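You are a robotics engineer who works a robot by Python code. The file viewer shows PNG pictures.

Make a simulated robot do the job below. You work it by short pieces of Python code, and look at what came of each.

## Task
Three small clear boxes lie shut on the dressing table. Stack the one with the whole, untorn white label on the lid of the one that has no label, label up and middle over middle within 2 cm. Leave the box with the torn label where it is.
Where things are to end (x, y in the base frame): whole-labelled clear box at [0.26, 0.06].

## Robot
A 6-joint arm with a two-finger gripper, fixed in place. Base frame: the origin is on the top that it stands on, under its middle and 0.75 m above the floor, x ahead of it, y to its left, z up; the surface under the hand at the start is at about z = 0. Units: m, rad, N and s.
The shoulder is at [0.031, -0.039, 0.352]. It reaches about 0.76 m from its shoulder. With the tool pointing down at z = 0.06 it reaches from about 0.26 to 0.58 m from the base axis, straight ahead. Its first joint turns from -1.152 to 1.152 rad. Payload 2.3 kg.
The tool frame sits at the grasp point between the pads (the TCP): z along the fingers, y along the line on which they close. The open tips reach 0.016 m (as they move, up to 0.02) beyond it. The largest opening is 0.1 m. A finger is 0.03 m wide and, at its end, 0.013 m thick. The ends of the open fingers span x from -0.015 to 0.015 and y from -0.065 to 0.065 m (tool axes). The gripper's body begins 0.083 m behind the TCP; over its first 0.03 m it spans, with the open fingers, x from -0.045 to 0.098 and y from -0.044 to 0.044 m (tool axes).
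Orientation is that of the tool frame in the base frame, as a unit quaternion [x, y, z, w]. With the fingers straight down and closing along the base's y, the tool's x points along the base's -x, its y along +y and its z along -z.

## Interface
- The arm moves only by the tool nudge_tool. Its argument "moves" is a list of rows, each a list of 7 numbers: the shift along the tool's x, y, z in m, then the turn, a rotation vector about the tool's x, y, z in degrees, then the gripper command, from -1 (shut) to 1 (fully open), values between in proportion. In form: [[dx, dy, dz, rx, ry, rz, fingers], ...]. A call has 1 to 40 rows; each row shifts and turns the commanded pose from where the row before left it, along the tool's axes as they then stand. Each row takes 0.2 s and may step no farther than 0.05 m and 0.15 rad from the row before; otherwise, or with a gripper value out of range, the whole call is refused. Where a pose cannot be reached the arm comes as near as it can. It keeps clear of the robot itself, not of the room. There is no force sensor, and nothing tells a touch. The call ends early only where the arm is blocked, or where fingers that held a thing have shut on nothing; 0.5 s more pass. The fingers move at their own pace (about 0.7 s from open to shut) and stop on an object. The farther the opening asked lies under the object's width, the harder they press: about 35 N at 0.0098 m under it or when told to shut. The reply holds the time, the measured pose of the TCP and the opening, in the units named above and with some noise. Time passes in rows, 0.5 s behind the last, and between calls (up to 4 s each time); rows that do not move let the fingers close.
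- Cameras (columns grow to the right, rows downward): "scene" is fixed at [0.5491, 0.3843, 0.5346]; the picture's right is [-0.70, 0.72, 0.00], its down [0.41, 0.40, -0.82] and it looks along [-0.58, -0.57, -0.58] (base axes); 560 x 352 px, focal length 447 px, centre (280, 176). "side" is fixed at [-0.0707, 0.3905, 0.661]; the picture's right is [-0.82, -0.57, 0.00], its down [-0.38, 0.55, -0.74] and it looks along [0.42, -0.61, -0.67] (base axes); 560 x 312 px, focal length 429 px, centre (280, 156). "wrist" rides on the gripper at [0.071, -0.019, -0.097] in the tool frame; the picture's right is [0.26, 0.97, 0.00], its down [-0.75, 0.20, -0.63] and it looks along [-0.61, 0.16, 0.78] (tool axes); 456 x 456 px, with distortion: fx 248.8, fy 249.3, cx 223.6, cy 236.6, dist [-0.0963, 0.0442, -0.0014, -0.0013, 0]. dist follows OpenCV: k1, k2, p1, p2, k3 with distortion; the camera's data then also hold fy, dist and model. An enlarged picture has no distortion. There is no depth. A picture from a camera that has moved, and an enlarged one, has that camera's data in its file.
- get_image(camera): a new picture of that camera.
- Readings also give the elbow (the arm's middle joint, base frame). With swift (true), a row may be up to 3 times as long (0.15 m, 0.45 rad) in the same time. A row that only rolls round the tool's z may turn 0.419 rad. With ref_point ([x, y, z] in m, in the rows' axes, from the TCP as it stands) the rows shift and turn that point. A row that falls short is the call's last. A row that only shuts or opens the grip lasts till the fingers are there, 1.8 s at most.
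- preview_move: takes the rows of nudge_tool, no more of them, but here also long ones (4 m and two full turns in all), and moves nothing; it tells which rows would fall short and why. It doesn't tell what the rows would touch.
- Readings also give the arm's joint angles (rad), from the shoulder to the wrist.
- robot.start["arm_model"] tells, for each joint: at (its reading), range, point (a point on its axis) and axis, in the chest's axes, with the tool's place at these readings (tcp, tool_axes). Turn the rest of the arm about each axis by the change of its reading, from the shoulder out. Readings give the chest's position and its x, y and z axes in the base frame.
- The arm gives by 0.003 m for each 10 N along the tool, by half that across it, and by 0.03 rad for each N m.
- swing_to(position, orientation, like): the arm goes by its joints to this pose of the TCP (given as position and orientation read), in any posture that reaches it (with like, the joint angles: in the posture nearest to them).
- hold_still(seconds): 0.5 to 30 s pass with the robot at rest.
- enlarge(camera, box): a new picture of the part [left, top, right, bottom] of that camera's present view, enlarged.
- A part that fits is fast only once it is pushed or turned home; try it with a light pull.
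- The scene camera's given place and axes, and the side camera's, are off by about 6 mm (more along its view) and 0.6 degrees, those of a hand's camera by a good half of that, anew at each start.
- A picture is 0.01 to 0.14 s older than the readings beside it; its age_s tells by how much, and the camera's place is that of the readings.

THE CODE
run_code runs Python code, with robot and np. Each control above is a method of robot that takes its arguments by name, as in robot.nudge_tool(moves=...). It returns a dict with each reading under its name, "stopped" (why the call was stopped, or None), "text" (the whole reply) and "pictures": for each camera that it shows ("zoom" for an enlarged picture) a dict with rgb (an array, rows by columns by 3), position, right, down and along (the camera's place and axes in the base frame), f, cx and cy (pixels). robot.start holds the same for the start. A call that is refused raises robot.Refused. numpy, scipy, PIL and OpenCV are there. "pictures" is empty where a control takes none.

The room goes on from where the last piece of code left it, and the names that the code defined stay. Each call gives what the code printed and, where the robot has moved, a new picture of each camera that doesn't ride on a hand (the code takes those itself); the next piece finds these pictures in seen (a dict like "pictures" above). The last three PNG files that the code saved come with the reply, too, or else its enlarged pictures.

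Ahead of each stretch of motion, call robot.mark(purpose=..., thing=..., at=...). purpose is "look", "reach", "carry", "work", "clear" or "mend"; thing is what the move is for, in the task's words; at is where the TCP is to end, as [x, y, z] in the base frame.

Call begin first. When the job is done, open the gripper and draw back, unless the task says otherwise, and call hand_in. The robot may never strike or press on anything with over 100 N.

Request:
begin()

```text
The code runs in /workdir/runs/start0.
t: 0.0
position: [0.1987, -0.2501, 0.2586]
orientation: [0.001, 1.0, -0.001, -0.001]
opening: 0.1001
joint angles: [0.901, 0.216, 0.0, 2.201, 0.0, 0.724, -0.901]
elbow: [0.0881, -0.109, 0.6367]
chest position: [-0.0005, -0.0, 0.3507]
chest axes: [[1.0, 0.0, 0.0], [0.0, 1.0, 0.0], [0.0, 0.0, 1.0]]
at 0 s; pictures: scene, side
```

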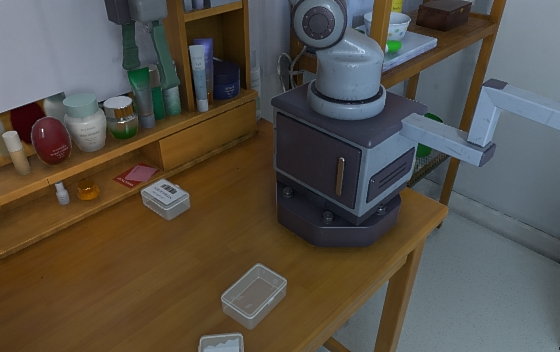

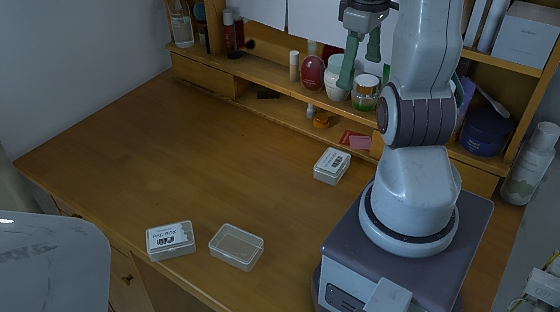

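```python
import numpy as np, cv2
from PIL import Image
print(robot.start.keys())
print(robot.start['arm_model'])
for k,p in robot.start['pictures'].items():
    print(k,{a:b for a,b in p.items() if a!='rgb'})
Z={}
def zoom(name,cam,box):
    r=robot.enlarge(camera=cam,box=box)
    p=r['pictures']['zoom']; Z[name]=p
    Image.fromarray(p['rgb']).save(name+'.png')
    print(name,p['rgb'].shape,{a:b for a,b in p.items() if a!='rgb'})
zoom('sceneA','scene',[125,165,205,230])
zoom('sideA','side',[297,135,367,195])
zoom('sideBC','side',[135,205,275,285])
```

```text
dict_keys(['stopped', 'text', 't', 'position', 'orientation', 'opening', 'joint angles', 'elbow', 'chest position', 'chest axes', 'pictures', 'arm_model'])
{'at': [0.89989, 0.21694, 0.0, 2.20103, -0.00035, 0.72361, -0.89972], 'range': [[-1.11701, 1.11701], [-1.46608, 2.05949], [0.0, 0.0], [0.03491, 2.56563], [-2.86234, 2.86234], [-2.00713, 2.00713], [-3.00197, 3.00197]], 'point': [[0.0, 0.0, -0.112], [0.0311, -0.0392, 0.0], [0.043, -0.0542, 0.087], [0.0866, -0.1092, 0.2844], [0.1308, -0.1648, 0.2434], [0.1988, -0.2505, 0.1196], [0.1988, -0.2505, 0.0566]], 'axis': [[0.0, 0.0, -1.0], [0.7833, 0.6217, 0.0], [0.0, 0.0, 0.0], [0.7833, 0.6217, 0.0], [0.4117, -0.5187, -0.7493], [0.7831, 0.6219, -0.0002], [-0.0002, -0.0002, -1.0]], 'slides': [False, False, False, False, False, False, False], 'tcp': [0.1988, -0.2505, -0.0934], 'tool_axes': [[-1.0, -0.0001, 0.0002], [-0.0001, 1.0, -0.0002], [-0.0002, -0.0002, -1.0]]}
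scene {'position': array([0.5491, 0.3843, 0.5346]), 'right': array([-0.6991,  0.7151,  0.    ]), 'down': array([ 0.4136,  0.4043, -0.8158]), 'along': array([-0.5833, -0.5703, -0.5784]), 'f': 446.6, 'cx': 280.0, 'cy': 176.0, 'age_s': 0.04}
wrist {'position': array([ 0.1269, -0.2705,  0.3559]), 'right': array([-2.584e-01,  9.660e-01, -2.000e-04]), 'down': array([0.7513, 0.201 , 0.6287]), 'along': array([ 0.6074,  0.1622, -0.7777]), 'f': 248.8, 'cx': 223.6, 'cy': 236.6, 'fy': 249.3, 'dist': array([-0.0963,  0.0442, -0.0014, -0.0013,  0.    ]), 'model': 'radial', 'age_s': 0.031}
side {'position': array([-0.0707,  0.3905,  0.661 ]), 'right': array([-0.8227, -0.5685,  0.    ]), 'down': array([-0.3809,  0.5513, -0.7423]), 'along': array([ 0.422 , -0.6107, -0.6701]), 'f': 428.6, 'cx': 280.0, 'cy': 156.0, 'age_s': 0.037}
sceneA (352, 560, 3) {'position': array([0.5491, 0.3843, 0.5346]), 'right': array([-0.6991,  0.7151,  0.    ]), 'down': array([ 0.4136,  0.4043, -0.8158]), 'along': array([-0.5833, -0.5703, -0.5784]), 'f': 2418.4, 'cx': 902.8, 'cy': 59.6, 'age_s': 0.04}
sideA (312, 560, 3) {'position': array([-0.0707,  0.3905,  0.661 ]), 'right': array([-0.8227, -0.5685,  0.    ]), 'down': array([-0.3809,  0.5513, -0.7423]), 'along': array([ 0.422 , -0.6107, -0.6701]), 'f': 2228.8, 'cx': 9.6, 'cy': 109.2, 'age_s': 0.037}
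sideBC (312, 560, 3) {'position': array([-0.0707,  0.3905,  0.661 ]), 'right': array([-0.8227, -0.5685,  0.    ]), 'down': array([-0.3809,  0.5513, -0.7423]), 'along': array([ 0.422 , -0.6107, -0.6701]), 'f': 1671.6, 'cx': 572.5, 'cy': -191.1, 'age_s': 0.037}
at 0 s; pictures: sceneA.png, sideA.png, sideBC.png
```

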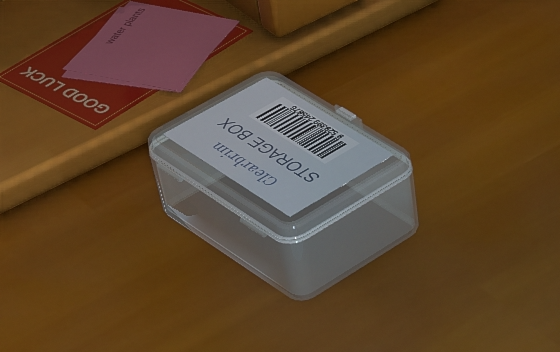

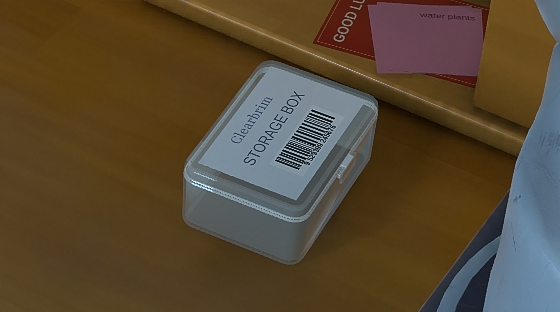

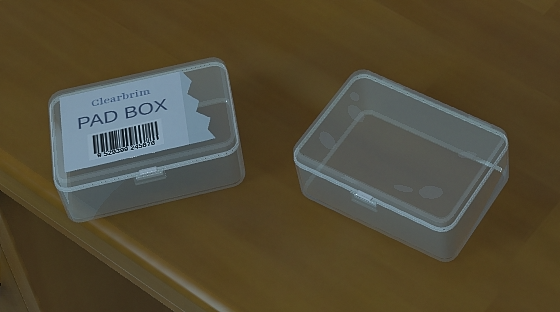

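```python
zoom('sceneB','scene',[210,255,300,335])
zoom('sideB','side',[198,215,274,277])
r=robot.get_image(camera='wrist'); W0=r['pictures']['wrist']
Image.fromarray(W0['rgb']).resize((912,912),Image.LANCZOS).save('w0.png')
```

```text
sceneB (352, 560, 3) {'position': array([0.5491, 0.3843, 0.5346]), 'right': array([-0.6991,  0.7151,  0.    ]), 'down': array([ 0.4136,  0.4043, -0.8158]), 'along': array([-0.5833, -0.5703, -0.5784]), 'f': 1965.0, 'cx': 390.0, 'cy': -347.6, 'age_s': 0.04}
sideB (312, 560, 3) {'position': array([-0.0707,  0.3905,  0.661 ]), 'right': array([-0.8227, -0.5685,  0.    ]), 'down': array([-0.3809,  0.5513, -0.7423]), 'along': array([ 0.422 , -0.6107, -0.6701]), 'f': 2156.9, 'cx': 501.4, 'cy': -296.9, 'age_s': 0.037}
at 0 s; pictures: sceneB.png, sideB.png, w0.png
```

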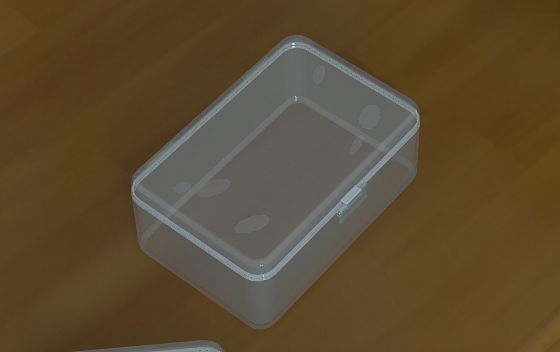

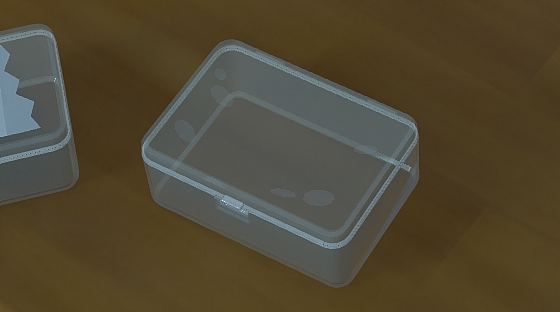

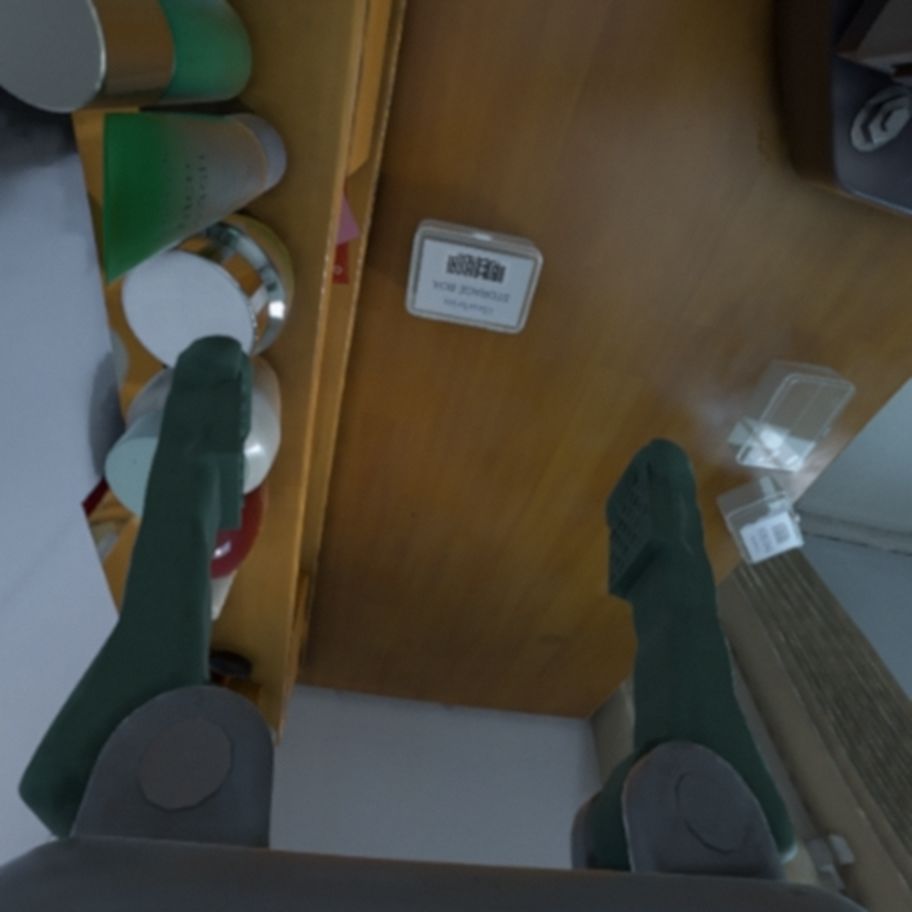

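```python
zoom('wristA','wrist',[192,95,282,185])
def ray(p,uv):
    u,v=uv
    if 'dist' in p:
        K=np.array([[p['f'],0,p['cx']],[0,p['fy'],p['cy']],[0,0,1]])
        x,y=cv2.undistortPoints(np.array([[[u,v]]],float),K,np.array(p['dist']))[0,0]
    else:
        x=(u-p['cx'])/p['f'];y=(v-p['cy'])/p.get('fy',p['f'])
    d=x*p['right']+y*p['down']+p['along']
    return np.array(p['position']),d/np.linalg.norm(d)
def onz(p,uv,z):
    o,d=ray(p,uv);return o+d*(z-o[2])/d[2]
def tri(obs):
    A=np.zeros((3,3));b=np.zeros(3);rs=[ray(*o) for o in obs]
    for o,d in rs:
        M=np.eye(3)-np.outer(d,d);A+=M;b+=M@o
    X=np.linalg.solve(A,b)
    return X,[np.linalg.norm(np.cross(X-o,d)) for o,d in rs]
def proj(p,X):
    X=np.atleast_2d(X)-p['position']
    c=np.stack([X@p['right'],X@p['down'],X@p['along']],1)
    if 'dist' in p:
        K=np.array([[p['f'],0,p['cx']],[0,p['fy'],p['cy']],[0,0,1]])
        return cv2.projectPoints(c,np.zeros(3),np.zeros(3),K,np.array(p['dist']))[0][:,0]
    return np.stack([p['cx']+p['f']*c[:,0]/c[:,2],p['cy']+p.get('fy',p['f'])*c[:,1]/c[:,2]],1)
np.set_printoptions(precision=4,suppress=True)
sa=[(291,217),(162,133),(266,79),(391,157)];si=[(198,163),(269,67),(364,99),(295,200)]
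for a,b in zip(sa,si): print(tri([(Z['sceneA'],a),(Z['sideA'],b)]))
print('B clasp',tri([(Z['sceneB'],(351,196)),(Z['sideB'],(231,203))]))
print('B spots',tri([(Z['sceneB'],(370,117)),(Z['sideB'],(318,198))]),tri([(Z['sceneB'],(252,224)),(Z['sideB'],(184,130))]),tri([(Z['sceneB'],(182,188)),(Z['sideB'],(221,74))]))
```

```text
wristA (456, 456, 3) {'position': array([ 0.1269, -0.2705,  0.3559]), 'right': array([-2.584e-01,  9.660e-01, -2.000e-04]), 'down': array([0.7513, 0.201 , 0.6287]), 'along': array([ 0.6074,  0.1622, -0.7777]), 'f': 1208.1, 'cx': 160.0, 'cy': 706.9, 'age_s': 0.031}
(array([ 0.244 , -0.2004,  0.0281]), [np.float64(0.0021376658947908377), np.float64(0.002137665894790942)])
(array([ 0.2497, -0.2695,  0.029 ]), [np.float64(0.0014889685489294134), np.float64(0.0014889685489294993)])
(array([ 0.2058, -0.273 ,  0.0288]), [np.float64(0.0025752403572725383), np.float64(0.0025752403572724407)])
(array([ 0.2008, -0.2045,  0.0273]), [np.float64(0.0022761952141055943), np.float64(0.0022761952141056147)])
B clasp (array([0.2594, 0.0812, 0.0233]), [np.float64(0.002198584365298353), np.float64(0.0021985843652982525)])
B spots (array([0.2337, 0.0643, 0.027 ]), [np.float64(0.002353847602041843), np.float64(0.0023538476020417967)]) (array([0.2913, 0.0688, 0.0272]), [np.float64(0.0022620400174688704), np.float64(0.002262040017468794)]) (array([0.2971, 0.0415, 0.0264]), [np.float64(0.0022979811162417295), np.float64(0.0022979811162417096)])
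at 0 s; pictures: wristA.png
```

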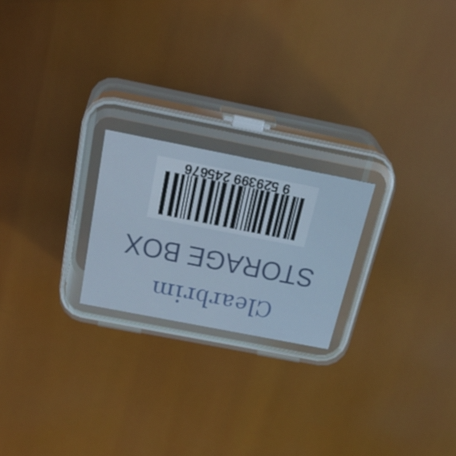

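```python
wa=[(329,349),(80,304),(106,129),(376,184)]
for a,b,c in zip(sa,si,wa): print(tri([(Z['sceneA'],a),(Z['sideA'],b),(Z['wristA'],c)]))
for z in (0.028,0.032,0.036):
  for n,pts in (('sceneA',sa),('sideA',si),('wristA',wa)):
    P=np.array([onz(Z[n],q,z) for q in pts]);e=(P[0]-P[1]+P[3]-P[2])/2;f=(P[0]-P[3]+P[1]-P[2])/2
    print(z,n,P.mean(0),np.linalg.norm(e),np.linalg.norm(f),np.degrees(np.arctan2(e[1],e[0])),np.degrees(np.arctan2(f[1],f[0])))
for n in ('sceneA','sceneB','sideB'):
    im=Image.fromarray(Z[n]['rgb']);im.resize((im.width*2,im.height*2),Image.LANCZOS).save(n+'2.png')
```

```text
(array([ 0.2439, -0.1937,  0.0335]), [np.float64(0.003521421537968488), np.float64(0.004093831380783357), np.float64(0.0026992417117235523)])
(array([ 0.2495, -0.2628,  0.0336]), [np.float64(0.002909395768778836), np.float64(0.0035054226463569703), np.float64(0.002577468134107598)])
(array([ 0.2056, -0.2663,  0.0333]), [np.float64(0.0035243382733478614), np.float64(0.004224754863252058), np.float64(0.0028560317000480557)])
(array([ 0.2006, -0.1973,  0.033 ]), [np.float64(0.004096510700451882), np.float64(0.0041997528172704), np.float64(0.0032152889440455116)])
0.028 sceneA [ 0.2256 -0.2339  0.028 ] 0.070522232451304 0.04301410914392125 93.6927956449853 3.046707282845676
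0.028 sideA [ 0.2263 -0.2401  0.028 ] 0.07020214606710327 0.0438399729695055 94.85097214105349 5.584551678715406
0.028 wristA [ 0.2258 -0.2266  0.028 ] 0.07070590913323783 0.045209487607928305 94.37653363554448 4.350521990197591
0.032 sceneA [ 0.2282 -0.2291  0.032 ] 0.0699654047177761 0.04267447938360606 93.6927956449853 3.046707282845801
0.032 sideA [ 0.2244 -0.2361  0.032 ] 0.06975853061012317 0.04356294312451649 94.85097214105348 5.584551678715385
0.032 wristA [ 0.2246 -0.2271  0.032 ] 0.06984337898217668 0.044657984251930384 94.37653363554449 4.35052199019762
0.036 sceneA [ 0.2307 -0.2242  0.036 ] 0.0694085769842482 0.04233484962329085 93.69279564498532 3.0467072828456288
0.036 sideA [ 0.2225 -0.2322  0.036 ] 0.06931491515314307 0.04328591327952751 94.8509721410535 5.584551678715361
0.036 wristA [ 0.2233 -0.2277  0.036 ] 0.06898084883111553 0.04410648089593247 94.37653363554449 4.3505219901976515
at 0 s; pictures: sceneA2.png, sceneB2.png, sideB2.png
```

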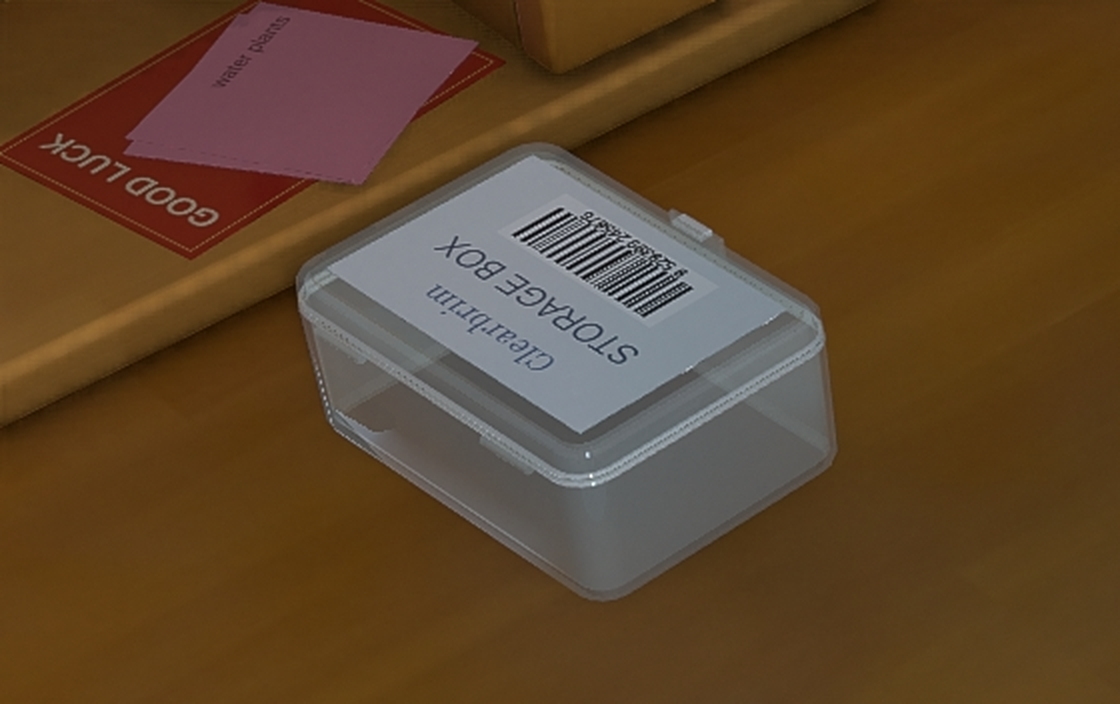

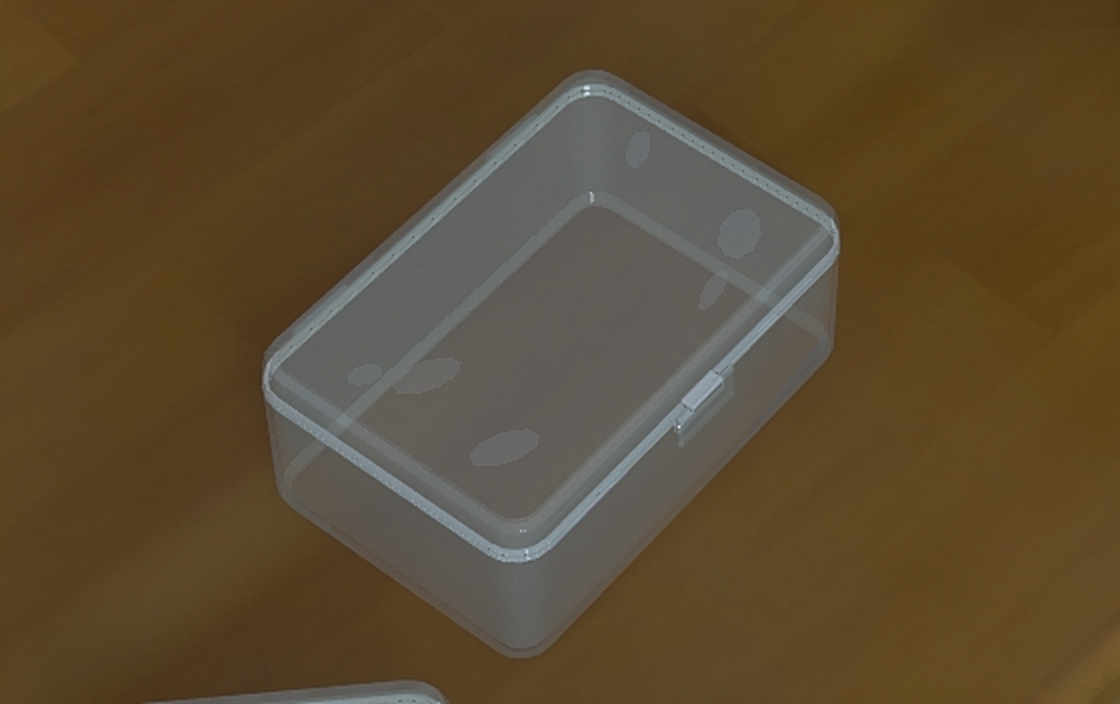

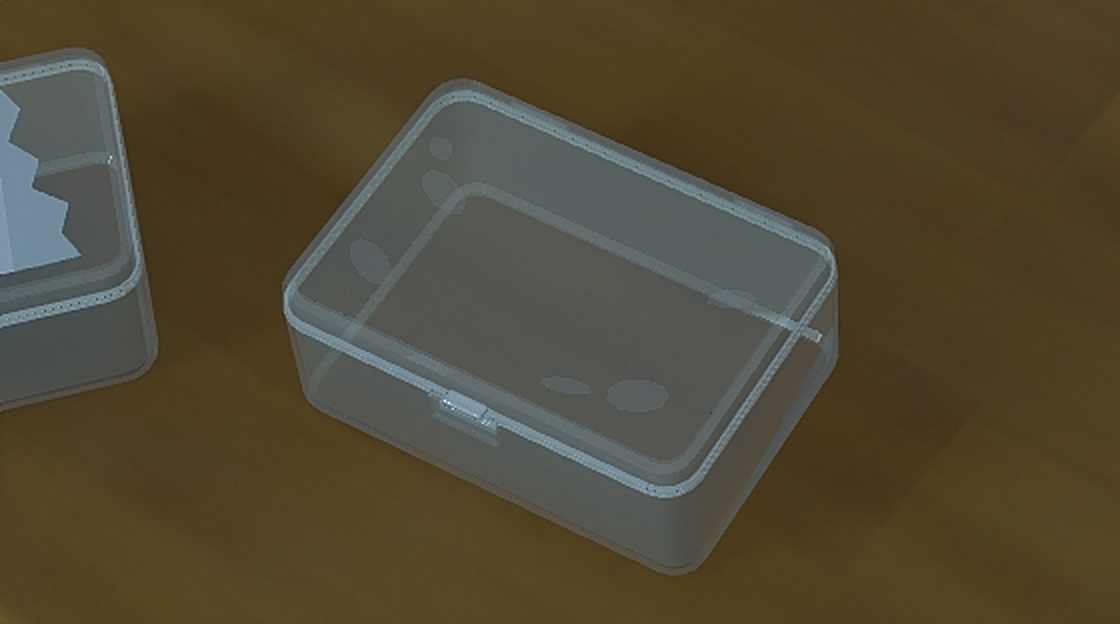

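```python
from scipy.optimize import least_squares
from scipy.spatial import ConvexHull
def boxpts(cx,cy,th,L,Wd,H,r=0.007,z0=0):
    pts=[]
    for k,(sx,sy) in enumerate([(1,1),(-1,1),(-1,-1),(1,-1)]):
        for a in np.linspace(0,np.pi/2,8)+k*np.pi/2:
            pts.append([sx*(L/2-r)+r*np.cos(a),sy*(Wd/2-r)+r*np.sin(a)])
    pts=np.array(pts)@np.array([[np.cos(th),np.sin(th)],[-np.sin(th),np.cos(th)]])+[cx,cy]
    return np.vstack([np.c_[pts,np.full(len(pts),z0)],np.c_[pts,np.full(len(pts),z0+H)]])
def sil(p,P,q):
    h=ConvexHull(proj(p,P));return (q@h.equations[:,:2].T+h.equations[:,2]).max(1)
S={'sceneB':[(592,69),(572,78),(270,348),(262,378),(278,490),(292,512),(500,651),(522,658),(545,650),(828,362),(834,340),(840,240),(833,208),(615,76)],
'sideB':[(462,78),(435,89),(287,275),(283,298),(302,393),(315,410),(660,571),(680,575),(703,563),(835,370),(838,345),(837,262),(822,231),(480,82)],
'sceneA':[(540,142),(515,146),(305,263),(296,290),(326,415),(338,435),(585,597),(605,601),(625,597),(828,470),(837,450),(824,325),(812,297),(560,148)]}
S={k:np.array(v)/2 for k,v in S.items()}
S['sideA']=np.array([(270,60),(260,65),(186,163),(183,175),(183,215),(188,225),(283,263),(292,264),(302,258),(370,160),(378,112),(374,97)],float)
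for n,x0 in (('sceneB',[.26,.055,0.2]),('sideB',[.26,.055,0.2]),('sceneA',[.225,-.23,1.65]),('sideA',[.225,-.23,1.65])):
    s=least_squares(lambda x:sil(Z[n],boxpts(*x),S[n]),x0+[.085,.06,.032,.007],x_scale=[.01,.01,.1,.01,.01,.01,.01])
    print(n,s.x,np.degrees(s.x[2]),np.abs(s.fun).max())
# shelf
zoom('sideShelf','side',[250,30,420,190])
zoom('sceneShelf','scene',[20,40,280,240])
```

```text
sceneB [0.2653 0.0553 0.1172 0.0864 0.0592 0.0289 0.0081] 6.717251719995215 1.4426300855043976
sideB [0.261  0.0496 0.1206 0.0856 0.0588 0.0295 0.0067] 6.910679904623541 0.8040685873383495
sceneA [ 0.2277 -0.2293  1.6516  0.0809  0.0549  0.0311  0.0067] 94.63171633747717 1.4961669598025082
sideA [ 0.2241 -0.2373  1.6393  0.082   0.0551  0.0299  0.0069] 93.92441668348054 1.5277155717407425
sideShelf (312, 560, 3) {'position': array([-0.0707,  0.3905,  0.661 ]), 'right': array([-0.8227, -0.5685,  0.    ]), 'down': array([-0.3809,  0.5513, -0.7423]), 'along': array([ 0.422 , -0.6107, -0.6701]), 'f': 835.8, 'cx': 172.8, 'cy': 245.7, 'age_s': 0.037}
sceneShelf (352, 560, 3) {'position': array([0.5491, 0.3843, 0.5346]), 'right': array([-0.6991,  0.7151,  0.    ]), 'down': array([ 0.4136,  0.4043, -0.8158]), 'along': array([-0.5833, -0.5703, -0.5784]), 'f': 786.0, 'cx': 492.8, 'cy': 239.4, 'age_s': 0.04}
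at 0 s; pictures: sideShelf.png, sceneShelf.png
```

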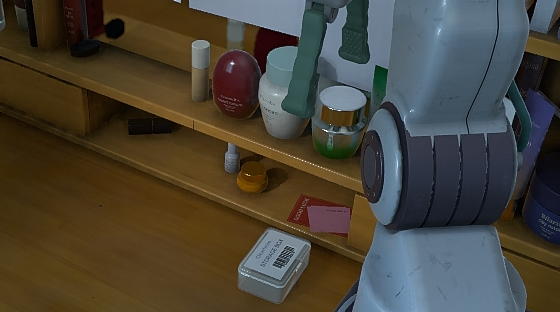

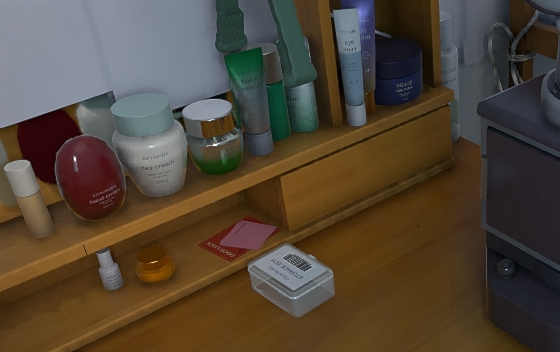

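```python
from scipy.spatial.transform import Rotation as Rot
def Rz(h):
    h=np.radians(h);x=np.array([np.cos(h),np.sin(h),0]);z=np.array([0,0,-1.]);return np.c_[x,np.cross(z,x),z]
cmd={'p':np.array([0.1988,-0.2503,0.2586]),'R':Rz(180)}
def rows(path,c=None):
    c=c or cmd;p,R=c['p'],c['R'];out=[]
    for q,Q,g in path:
        out.append([*map(float,R.T@(q-p)),*map(float,np.degrees(Rot.from_matrix(R.T@Q).as_rotvec())),float(g)]);p,R=q,Q
    return out
def go(path):
    r=robot.nudge_tool(moves=rows(path));cmd['p'],cmd['R']=path[-1][0],path[-1][1]
    print(r['text']);return r
def ease(n,a=0.25):
    t=(np.arange(n)+.5)/n;v=np.minimum(1,np.minimum(t,1-t)/a);return np.cumsum(v)/v.sum()
def bez(P,s):
    P=[np.array(p,float) for p in P]
    while len(P)>1:P=[a*(1-s)+b*s for a,b in zip(P,P[1:])]
    return P[0]
# shelf edge: plane through wrist line, hit by scene rays
def lineplane(p,a,b):
    o,d1=ray(p,a);_,d2=ray(p,b);return o,np.cross(d1,d2)
for nm,(a,b),qs in (('top',((184,0),(151,265)),[(85,249),(280,169)]),('low',((203,0),(163,265)),[(230,276),(100,334)])):
    o,n=lineplane(W0,a,b)
    for q in qs:
        oo,d=ray(Z['sceneShelf'],q);print(nm,oo+d*((o-oo)@n)/(d@n))
A=np.array([0.2253,-0.228,0]);B=np.array([0.263,0.056,0]);up=np.array([0,0,1.])
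p1=[(bez([cmd['p'],A+up*0.2,A+up*0.085],s),Rz(180+(94.4-180)*s),1) for s in ease(14)]
p2=[(A+up*0.024,Rz(94.4),1),(A+up*0.11,Rz(94.4),0),(np.array([0.28,-0.09,0.12]),Rz(140),0),(B+up*0.09,Rz(186.8),0),(B+up*0.053,Rz(186.8),0),(B+up*0.10,Rz(186.8),1),(B+up*0.16+[0.02,0,0],Rz(186.8),1)]
print(robot.preview_move(moves=rows(p1+p2))['text'])
print(np.array(rows(p1)))
```

```text
top [ 0.3901 -0.3063  0.1007]
top [ 0.1767 -0.3069  0.0981]
low [ 0.2636 -0.2991  0.0018]
low [ 0.4064 -0.2967  0.0104]
every row is in reach
[[-0.0007  0.0006  0.0016  0.      0.      1.1568  1.    ]
 [-0.002   0.0018  0.0049  0.      0.      3.4703  1.    ]
 [-0.003   0.003   0.0086  0.      0.      5.7838  1.    ]
 [-0.0035  0.0042  0.0129  0.      0.      8.0973  1.    ]
 [-0.0025  0.0041  0.0139  0.      0.      8.0973  1.    ]
 [-0.0017  0.0039  0.0149  0.      0.      8.0973  1.    ]
 [-0.0009  0.0035  0.0159  0.      0.      8.0973  1.    ]
 [-0.0004  0.0029  0.0169  0.      0.      8.0973  1.    ]
 [ 0.      0.0023  0.0179  0.      0.      8.0973  1.    ]
 [ 0.0003  0.0017  0.0189  0.      0.      8.0973  1.    ]
 [ 0.0003  0.0011  0.02    0.      0.      8.0973  1.    ]
 [ 0.0002  0.0004  0.0149  0.      0.      5.7838  1.    ]
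 [ 0.      0.0001  0.0092  0.      0.      3.4703  1.    ]
 [ 0.      0.      0.0031  0.      0.      1.1568  1.    ]]
at 0 s; pictures: scene, side
```

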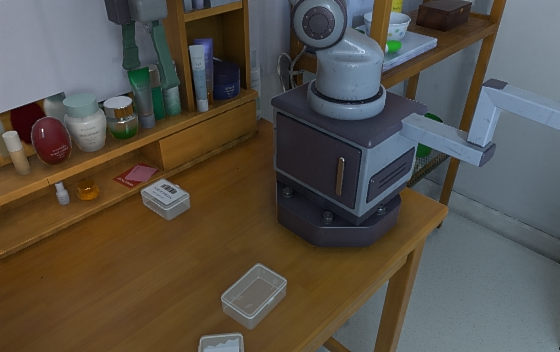

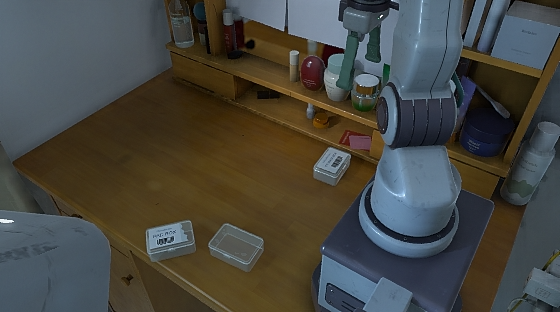

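```python
robot.mark(purpose='reach',thing='whole-labelled clear box',at=[0.2253,-0.228,0.024])
p1=[(bez([cmd['p'],A+up*0.2,A+up*0.075],s),Rz(180+(94.4-180)*s),1) for s in ease(14)]
r=go(p1)
r=robot.get_image(camera='wrist'); W1=r['pictures']['wrist']
im=cv2.resize(W1['rgb'],None,fx=2,fy=2,interpolation=cv2.INTER_CUBIC)
for u,v in proj(W1,boxpts(A[0],A[1],np.radians(94.4),.081,.055,.03))*2: cv2.circle(im,(int(u),int(v)),1,(255,0,0),-1)
Image.fromarray(im).save('w1.png')
c=proj(W1,A+up*0.02)[0]
zoom('wristA1','wrist',[int(c[0]-85),int(c[1]-85),int(c[0]+85),int(c[1]+85)])
```

```text
t: 3.2
position: [0.2247, -0.2295, 0.0751]
orientation: [0.681, 0.732, 0.001, 0.001]
opening: 0.1001
joint angles: [0.792, 0.843, 0.0, 2.274, 0.068, 0.024, 0.637]
elbow: [0.2041, -0.2081, 0.5288]
joints allow a turn about the tool's z of: [2.967, -4.363]
chest position: [-0.0005, -0.0, 0.3507]
chest axes: [[1.0, 0.0, 0.0], [0.0, 1.0, 0.0], [0.0, 0.0, 1.0]]
wristA1 (456, 456, 3) {'position': array([ 0.201 , -0.1595,  0.1711]), 'right': array([0.9446, 0.3283, 0.0016]), 'down': array([ 0.2539, -0.7339,  0.63  ]), 'along': array([ 0.208 , -0.5947, -0.7766]), 'f': 644.5, 'cx': 228.8, 'cy': 388.1, 'age_s': 0.023}
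at 3 s; pictures: scene, side, w1.png, wristA1.png
```

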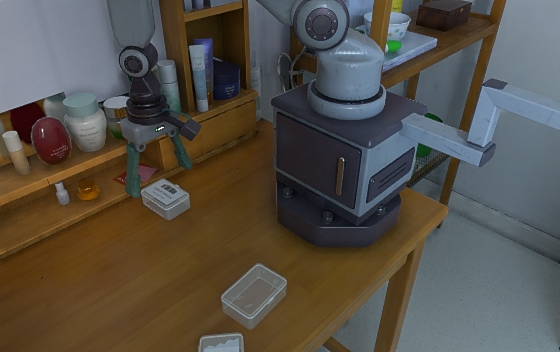

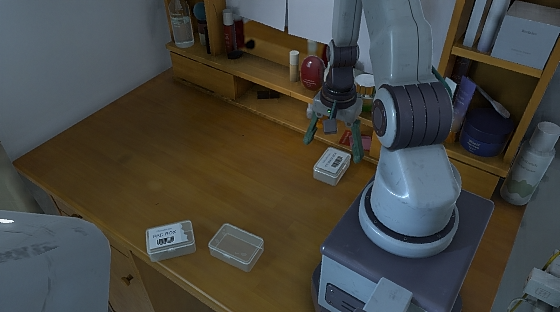

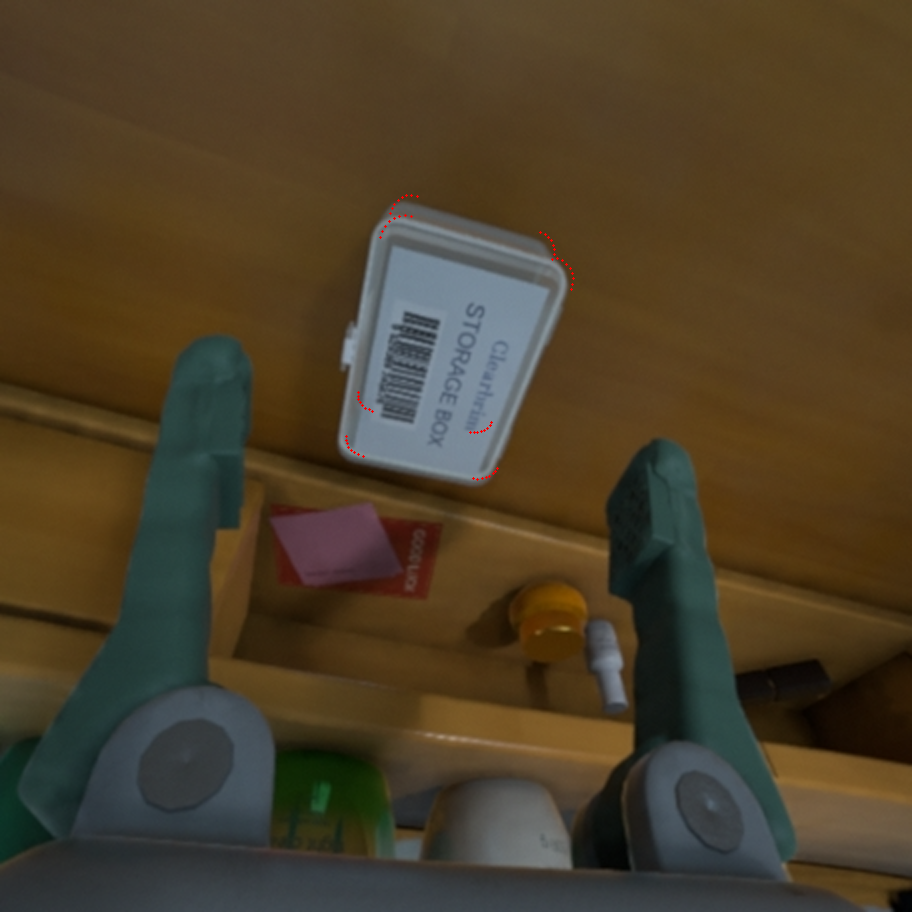

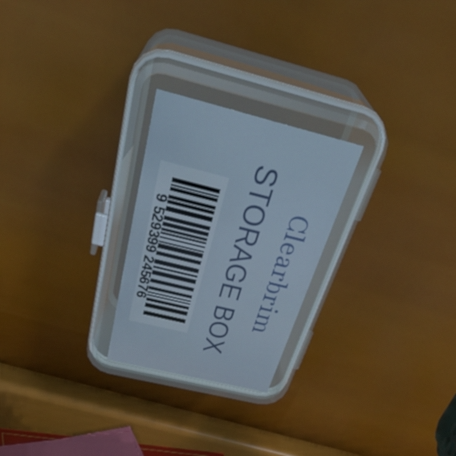

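```python
wb=[(364,146),(268,390),(107,357),(156,89)]
for a,b in zip(wa,wb): print(tri([(Z['wristA'],a),(Z['wristA1'],b)]))
for z in (0.028,0.030,0.032,0.034):
  for n,pts in (('wristA',wa),('wristA1',wb)):
    P=np.array([onz(Z[n],q,z) for q in pts]);e=(P[0]-P[1]+P[3]-P[2])/2;f=(P[0]-P[3]+P[1]-P[2])/2
    print(z,n,P.mean(0),np.linalg.norm(e).round(4),np.linalg.norm(f).round(4),np.degrees(np.arctan2(e[1],e[0])).round(1),np.degrees(np.arctan2(f[1],f[0])).round(1))
Rm=Rot.from_quat(r['orientation']).as_matrix();pm=np.array(r['position'])
print(proj(W1,[pm+Rm@np.array([0,s*0.0565,0.016]) for s in (-1,1)])*2)
print(r['position'],np.degrees(np.arctan2(Rm[1,0],Rm[0,0])))
```

```text
(array([ 0.2417, -0.1922,  0.0386]), [np.float64(8.517160009452984e-06), np.float64(8.517160009515005e-06)])
(array([ 0.2478, -0.2604,  0.0358]), [np.float64(0.0003019269875854947), np.float64(0.00030192698758548805)])
(array([ 0.2039, -0.2637,  0.0357]), [np.float64(3.6110611655135014e-05), np.float64(3.6110611655079245e-05)])
(array([ 0.1986, -0.1956,  0.0381]), [np.float64(0.0003272038420214), np.float64(0.00032720384202137627)])
0.028 wristA [ 0.2258 -0.2266  0.028 ] 0.0707 0.0452 94.4 4.4
0.028 wristA1 [ 0.2245 -0.2323  0.028 ] 0.0714 0.0463 94.2 4.5
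0.03 wristA [ 0.2252 -0.2269  0.03  ] 0.0703 0.0449 94.4 4.4
0.03 wristA1 [ 0.2242 -0.2312  0.03  ] 0.0704 0.0456 94.2 4.5
0.032 wristA [ 0.2246 -0.2271  0.032 ] 0.0698 0.0447 94.4 4.4
0.032 wristA1 [ 0.2238 -0.2302  0.032 ] 0.0694 0.045 94.2 4.5
0.034 wristA [ 0.2239 -0.2274  0.034 ] 0.0694 0.0444 94.4 4.4
0.034 wristA1 [ 0.2235 -0.2292  0.034 ] 0.0684 0.0443 94.2 4.5
Traceback (most recent call last):
  File "code8", line 8, in <module>
    Rm=Rot.from_quat(r['orientation']).as_matrix();pm=np.array(r['position'])
                     ~^^^^^^^^^^^^^^^
KeyError: 'orientation'
at 3 s; pictures: none, as the robot has not moved
```

```python
A=np.array([0.2243,-0.229,0]);zg=0.025
p0=cmd['p'].copy()
path=[(bez([p0,A+up*0.05,A+up*zg],s),Rz(94.4),1-0.3*s) for s in ease(5,0.35)]
G=2*0.047/0.1-1
path+=[(A+up*zg,Rz(94.4),G)]
r2=go(path)
W2=robot.get_image(camera='wrist')['pictures']['wrist']
Image.fromarray(W2['rgb']).resize((912,912),Image.LANCZOS).save('w2.png')
zoom('sceneG','scene',[115,150,215,230])
zoom('sideG','side',[292,125,372,195])
```

```text
t: 5.3
position: [0.2254, -0.2302, 0.0237]
orientation: [0.68, 0.733, 0.0, 0.0]
opening: 0.0576
joint angles: [0.796, 1.03, 0.0, 2.206, 0.01, -0.093, 0.691]
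elbow: [0.2239, -0.2276, 0.4825]
joints allow a turn about the tool's z of: [2.269, -3.665]
chest position: [-0.0005, -0.0, 0.3507]
chest axes: [[1.0, 0.0, 0.0], [0.0, 1.0, 0.0], [0.0, 0.0, 1.0]]
sceneG (352, 560, 3) {'position': array([0.5491, 0.3843, 0.5346]), 'right': array([-0.6991,  0.7151,  0.    ]), 'down': array([ 0.4136,  0.4043, -0.8158]), 'along': array([-0.5833, -0.5703, -0.5784]), 'f': 1965.0, 'cx': 786.0, 'cy': 114.4, 'age_s': 0.03}
sideG (312, 560, 3) {'position': array([-0.0707,  0.3905,  0.661 ]), 'right': array([-0.8227, -0.5685,  0.    ]), 'down': array([-0.3809,  0.5513, -0.7423]), 'along': array([ 0.422 , -0.6107, -0.6701]), 'f': 1910.4, 'cx': 48.2, 'cy': 138.2, 'age_s': 0.028}
at 5 s; pictures: scene, side, w2.png, sceneG.png, sideG.png
```

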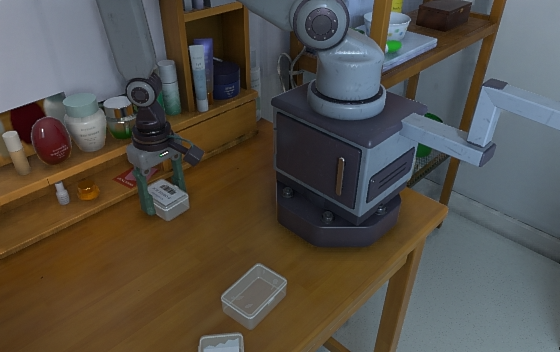

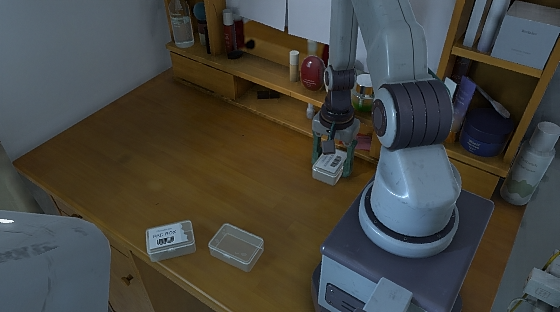

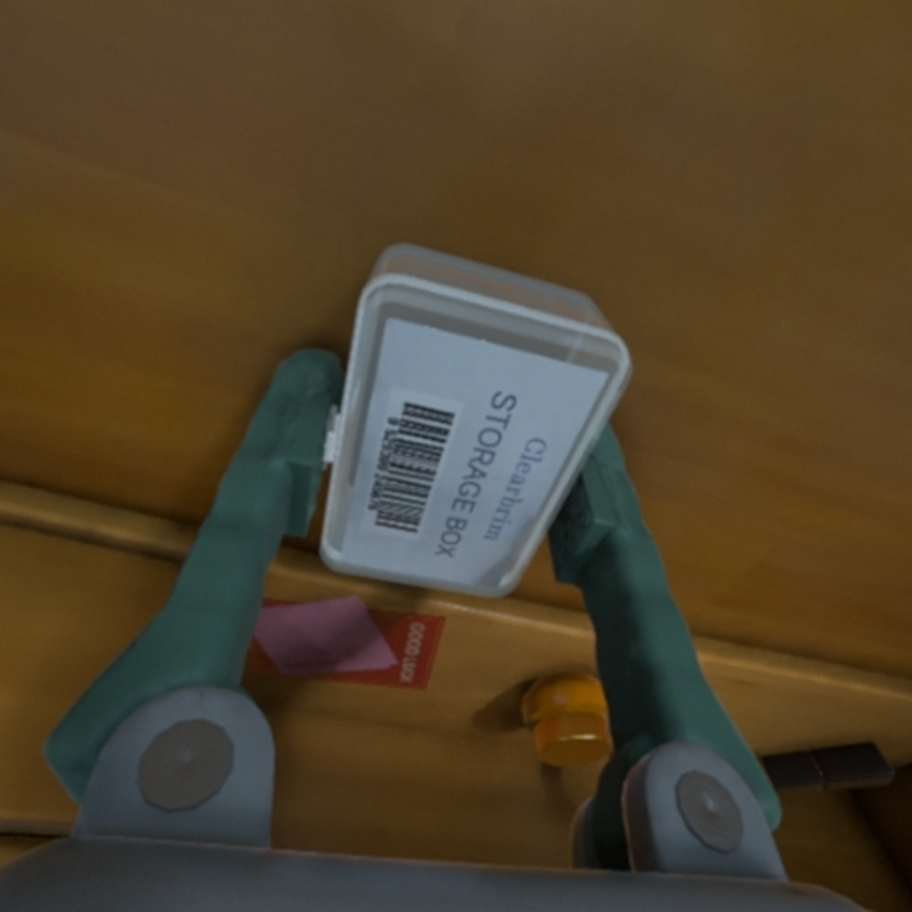

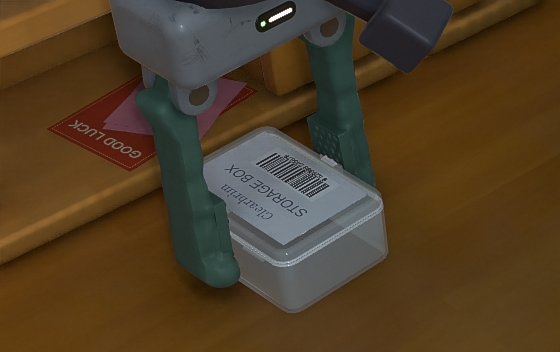

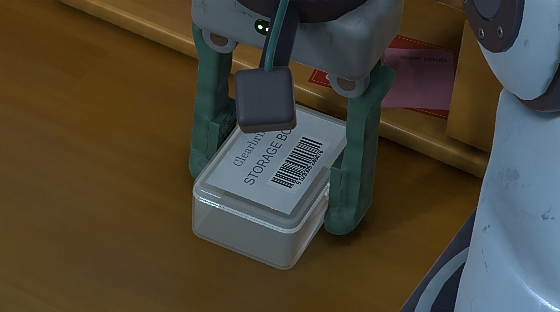

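```python
sc=robot.start['pictures']['scene']
print('base corners',[onz(sc,q,0) for q in [(278,222),(320,247),(365,247)]])
p0=cmd['p'].copy();n=18
ss=ease(n,0.25);hs=np.r_[0,0,ease(n-3,0.2),1]
ctrl=[p0,p0+up*0.11,np.array([0.295,-0.11,0.12]),B+up*0.125+[0.003,-0.01,0],B+up*0.085]
path=[(bez(ctrl,s),Rz(94.4+(186.8-94.4)*h),G) for s,h in zip(ss,hs)]
print(np.array([p[0] for p in path]));R_=np.array(rows(path));print(np.linalg.norm(R_[:,:3],axis=1).max(),np.abs(R_[:,5]).max())
pv=robot.preview_move(moves=rows(path))['text'];print(pv)
if 'every row' in pv:
    robot.mark(purpose='carry',thing='whole-labelled clear box',at=[0.263,0.056,0.054])
    r3=go(path)
    W3=robot.get_image(camera='wrist')['pictures']['wrist']
    im=cv2.resize(W3['rgb'],None,fx=2,fy=2,interpolation=cv2.INTER_CUBIC)
    for u,v in proj(W3,boxpts(B[0],B[1],np.radians(6.8),.086,.059,.029))*2: cv2.circle(im,(int(u),int(v)),1,(255,0,0),-1)
    Image.fromarray(im).save('w3.png')
    zoom('sceneH','scene',[190,215,320,335])
    zoom('sideH','side',[183,180,283,280])
```

```text
base corners [array([ 0.1153, -0.0449,  0.    ]), array([0.1111, 0.0506, 0.    ]), array([0.0579, 0.105 , 0.    ])]
[[ 0.2243 -0.229   0.0286]
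 [ 0.2247 -0.2282  0.0386]
 [ 0.2263 -0.2252  0.0536]
 [ 0.2301 -0.2175  0.0711]
 [ 0.2368 -0.202   0.0883]
 [ 0.2443 -0.1813  0.1007]
 [ 0.2517 -0.1562  0.1091]
 [ 0.2584 -0.128   0.1143]
 [ 0.2637 -0.0978  0.1169]
 [ 0.2673 -0.0668  0.1173]
 [ 0.2692 -0.0364  0.116 ]
 [ 0.2694 -0.0079  0.113 ]
 [ 0.2682  0.0171  0.1083]
 [ 0.2662  0.0373  0.1019]
 [ 0.2645  0.0486  0.0954]
 [ 0.2635  0.0538  0.09  ]
 [ 0.2631  0.0556  0.0863]
 [ 0.263   0.056   0.085 ]]
0.031183643156474646 7.700000000000033
every row is in reach
t: 9.3
position: [0.2634, 0.0548, 0.0838]
orientation: [-0.06, 0.998, 0.001, -0.001]
opening: 0.0576
joint angles: [-0.208, 0.796, 0.0, 2.501, -0.009, -0.155, 0.096]
elbow: [0.2724, 0.0594, 0.5418]
joints allow a turn about the tool's z of: [2.967, -3.142]
chest position: [-0.0005, -0.0, 0.3507]
chest axes: [[1.0, 0.0, 0.0], [0.0, 1.0, 0.0], [0.0, 0.0, 1.0]]
sceneH (352, 560, 3) {'position': array([0.5491, 0.3843, 0.5346]), 'right': array([-0.6991,  0.7151,  0.    ]), 'down': array([ 0.4136,  0.4043, -0.8158]), 'along': array([-0.5833, -0.5703, -0.5784]), 'f': 1310.0, 'cx': 353.3, 'cy': -114.4, 'age_s': 0.041}
sideH (312, 560, 3) {'position': array([-0.0707,  0.3905,  0.661 ]), 'right': array([-0.8227, -0.5685,  0.    ]), 'down': array([-0.3809,  0.5513, -0.7423]), 'along': array([ 0.422 , -0.6107, -0.6701]), 'f': 1337.3, 'cx': 426.6, 'cy': -74.9, 'age_s': 0.038}
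at 9 s; pictures: scene, side, w3.png, sceneH.png, sideH.png
```

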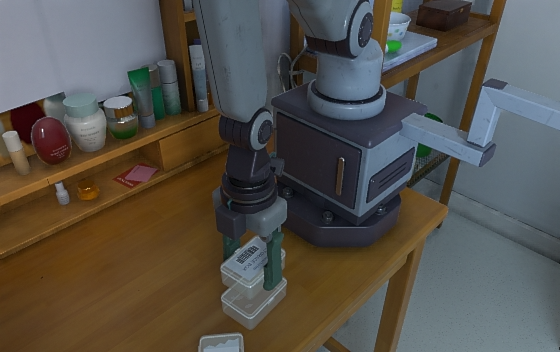

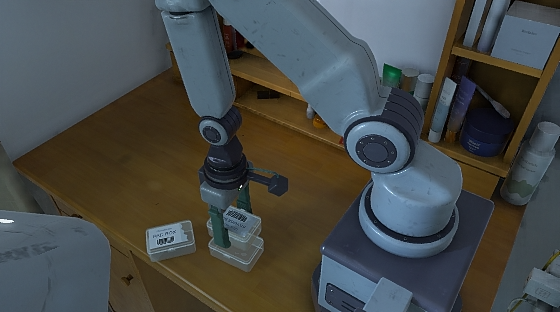

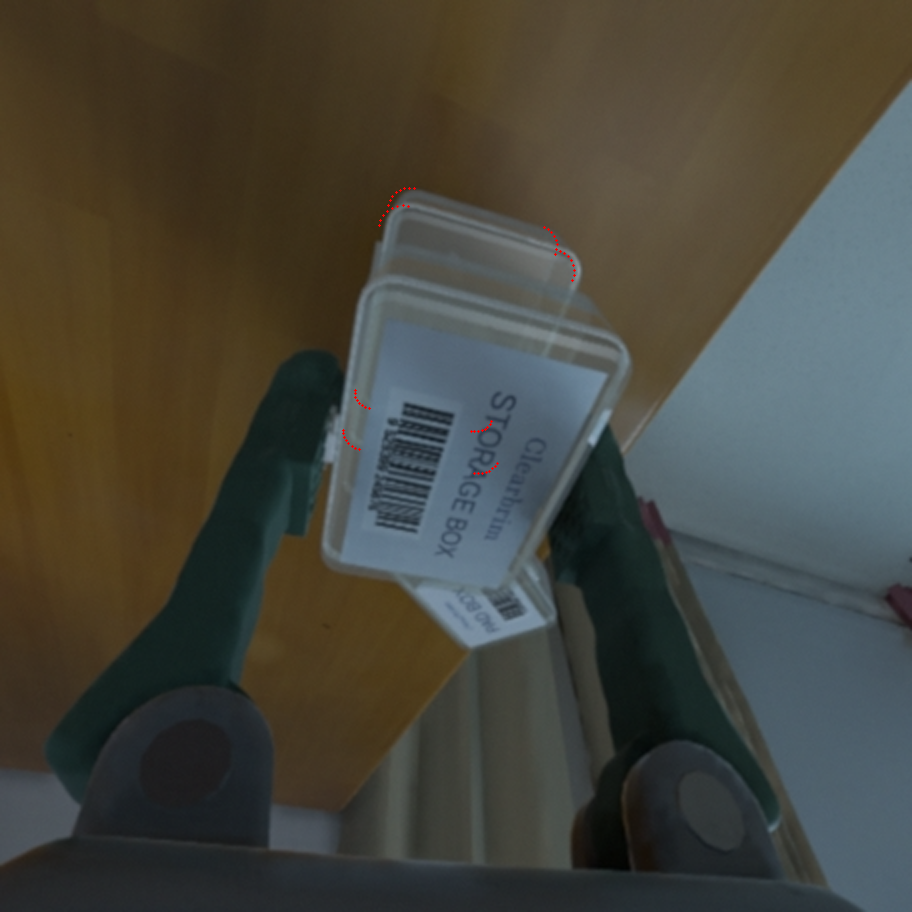

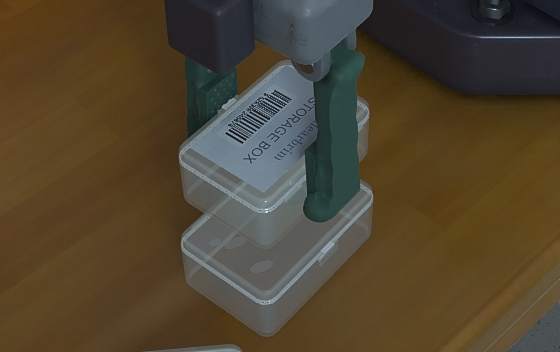

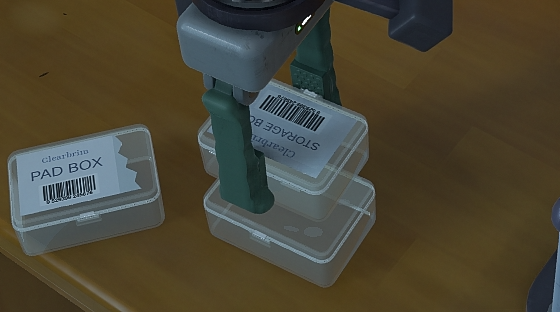

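```python
print(tri([(Z['sceneH'],(285,64)),(Z['sideH'],(347,112))]))
T=np.array([0.2628,0.0572,0.054]);p0=cmd['p'].copy()
path=[(bez([p0,T+up*0.015,T],s),Rz(186.8),G) for s in (0.15,0.45,0.72,0.89,0.97,1.0)]
r4=go(path)
W4=robot.get_image(camera='wrist')['pictures']['wrist']
Image.fromarray(W4['rgb']).resize((912,912),Image.LANCZOS).save('w4.png')
zoom('sceneP','scene',[205,235,305,335])
zoom('sideP','side',[195,200,280,278])
```

```text
(array([0.2345, 0.0273, 0.0936]), [np.float64(0.0027990534634787104), np.float64(0.0027990534634786406)])
t: 10.6
position: [0.2618, 0.0565, 0.0576]
orientation: [-0.059, 0.998, 0.0, -0.001]
opening: 0.0576
joint angles: [-0.211, 0.913, 0.0, 2.47, -0.005, -0.241, 0.096]
elbow: [0.2925, 0.0624, 0.5123]
joints allow a turn about the tool's z of: [2.793, -3.142]
chest position: [-0.0005, -0.0, 0.3507]
chest axes: [[1.0, 0.0, 0.0001], [0.0, 1.0, 0.0], [-0.0001, 0.0, 1.0]]
sceneP (352, 560, 3) {'position': array([0.5491, 0.3843, 0.5346]), 'right': array([-0.6991,  0.7151,  0.    ]), 'down': array([ 0.4136,  0.4043, -0.8158]), 'along': array([-0.5833, -0.5703, -0.5784]), 'f': 1572.0, 'cx': 368.0, 'cy': -207.7, 'age_s': 0.044}
sideP (312, 560, 3) {'position': array([-0.0707,  0.3905,  0.661 ]), 'right': array([-0.8227, -0.5685,  0.    ]), 'down': array([-0.3809,  0.5513, -0.7423]), 'along': array([ 0.422 , -0.6107, -0.6701]), 'f': 1714.4, 'cx': 450.0, 'cy': -176.0, 'age_s': 0.041}
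at 11 s; pictures: scene, side, w4.png, sceneP.png, sideP.png
```

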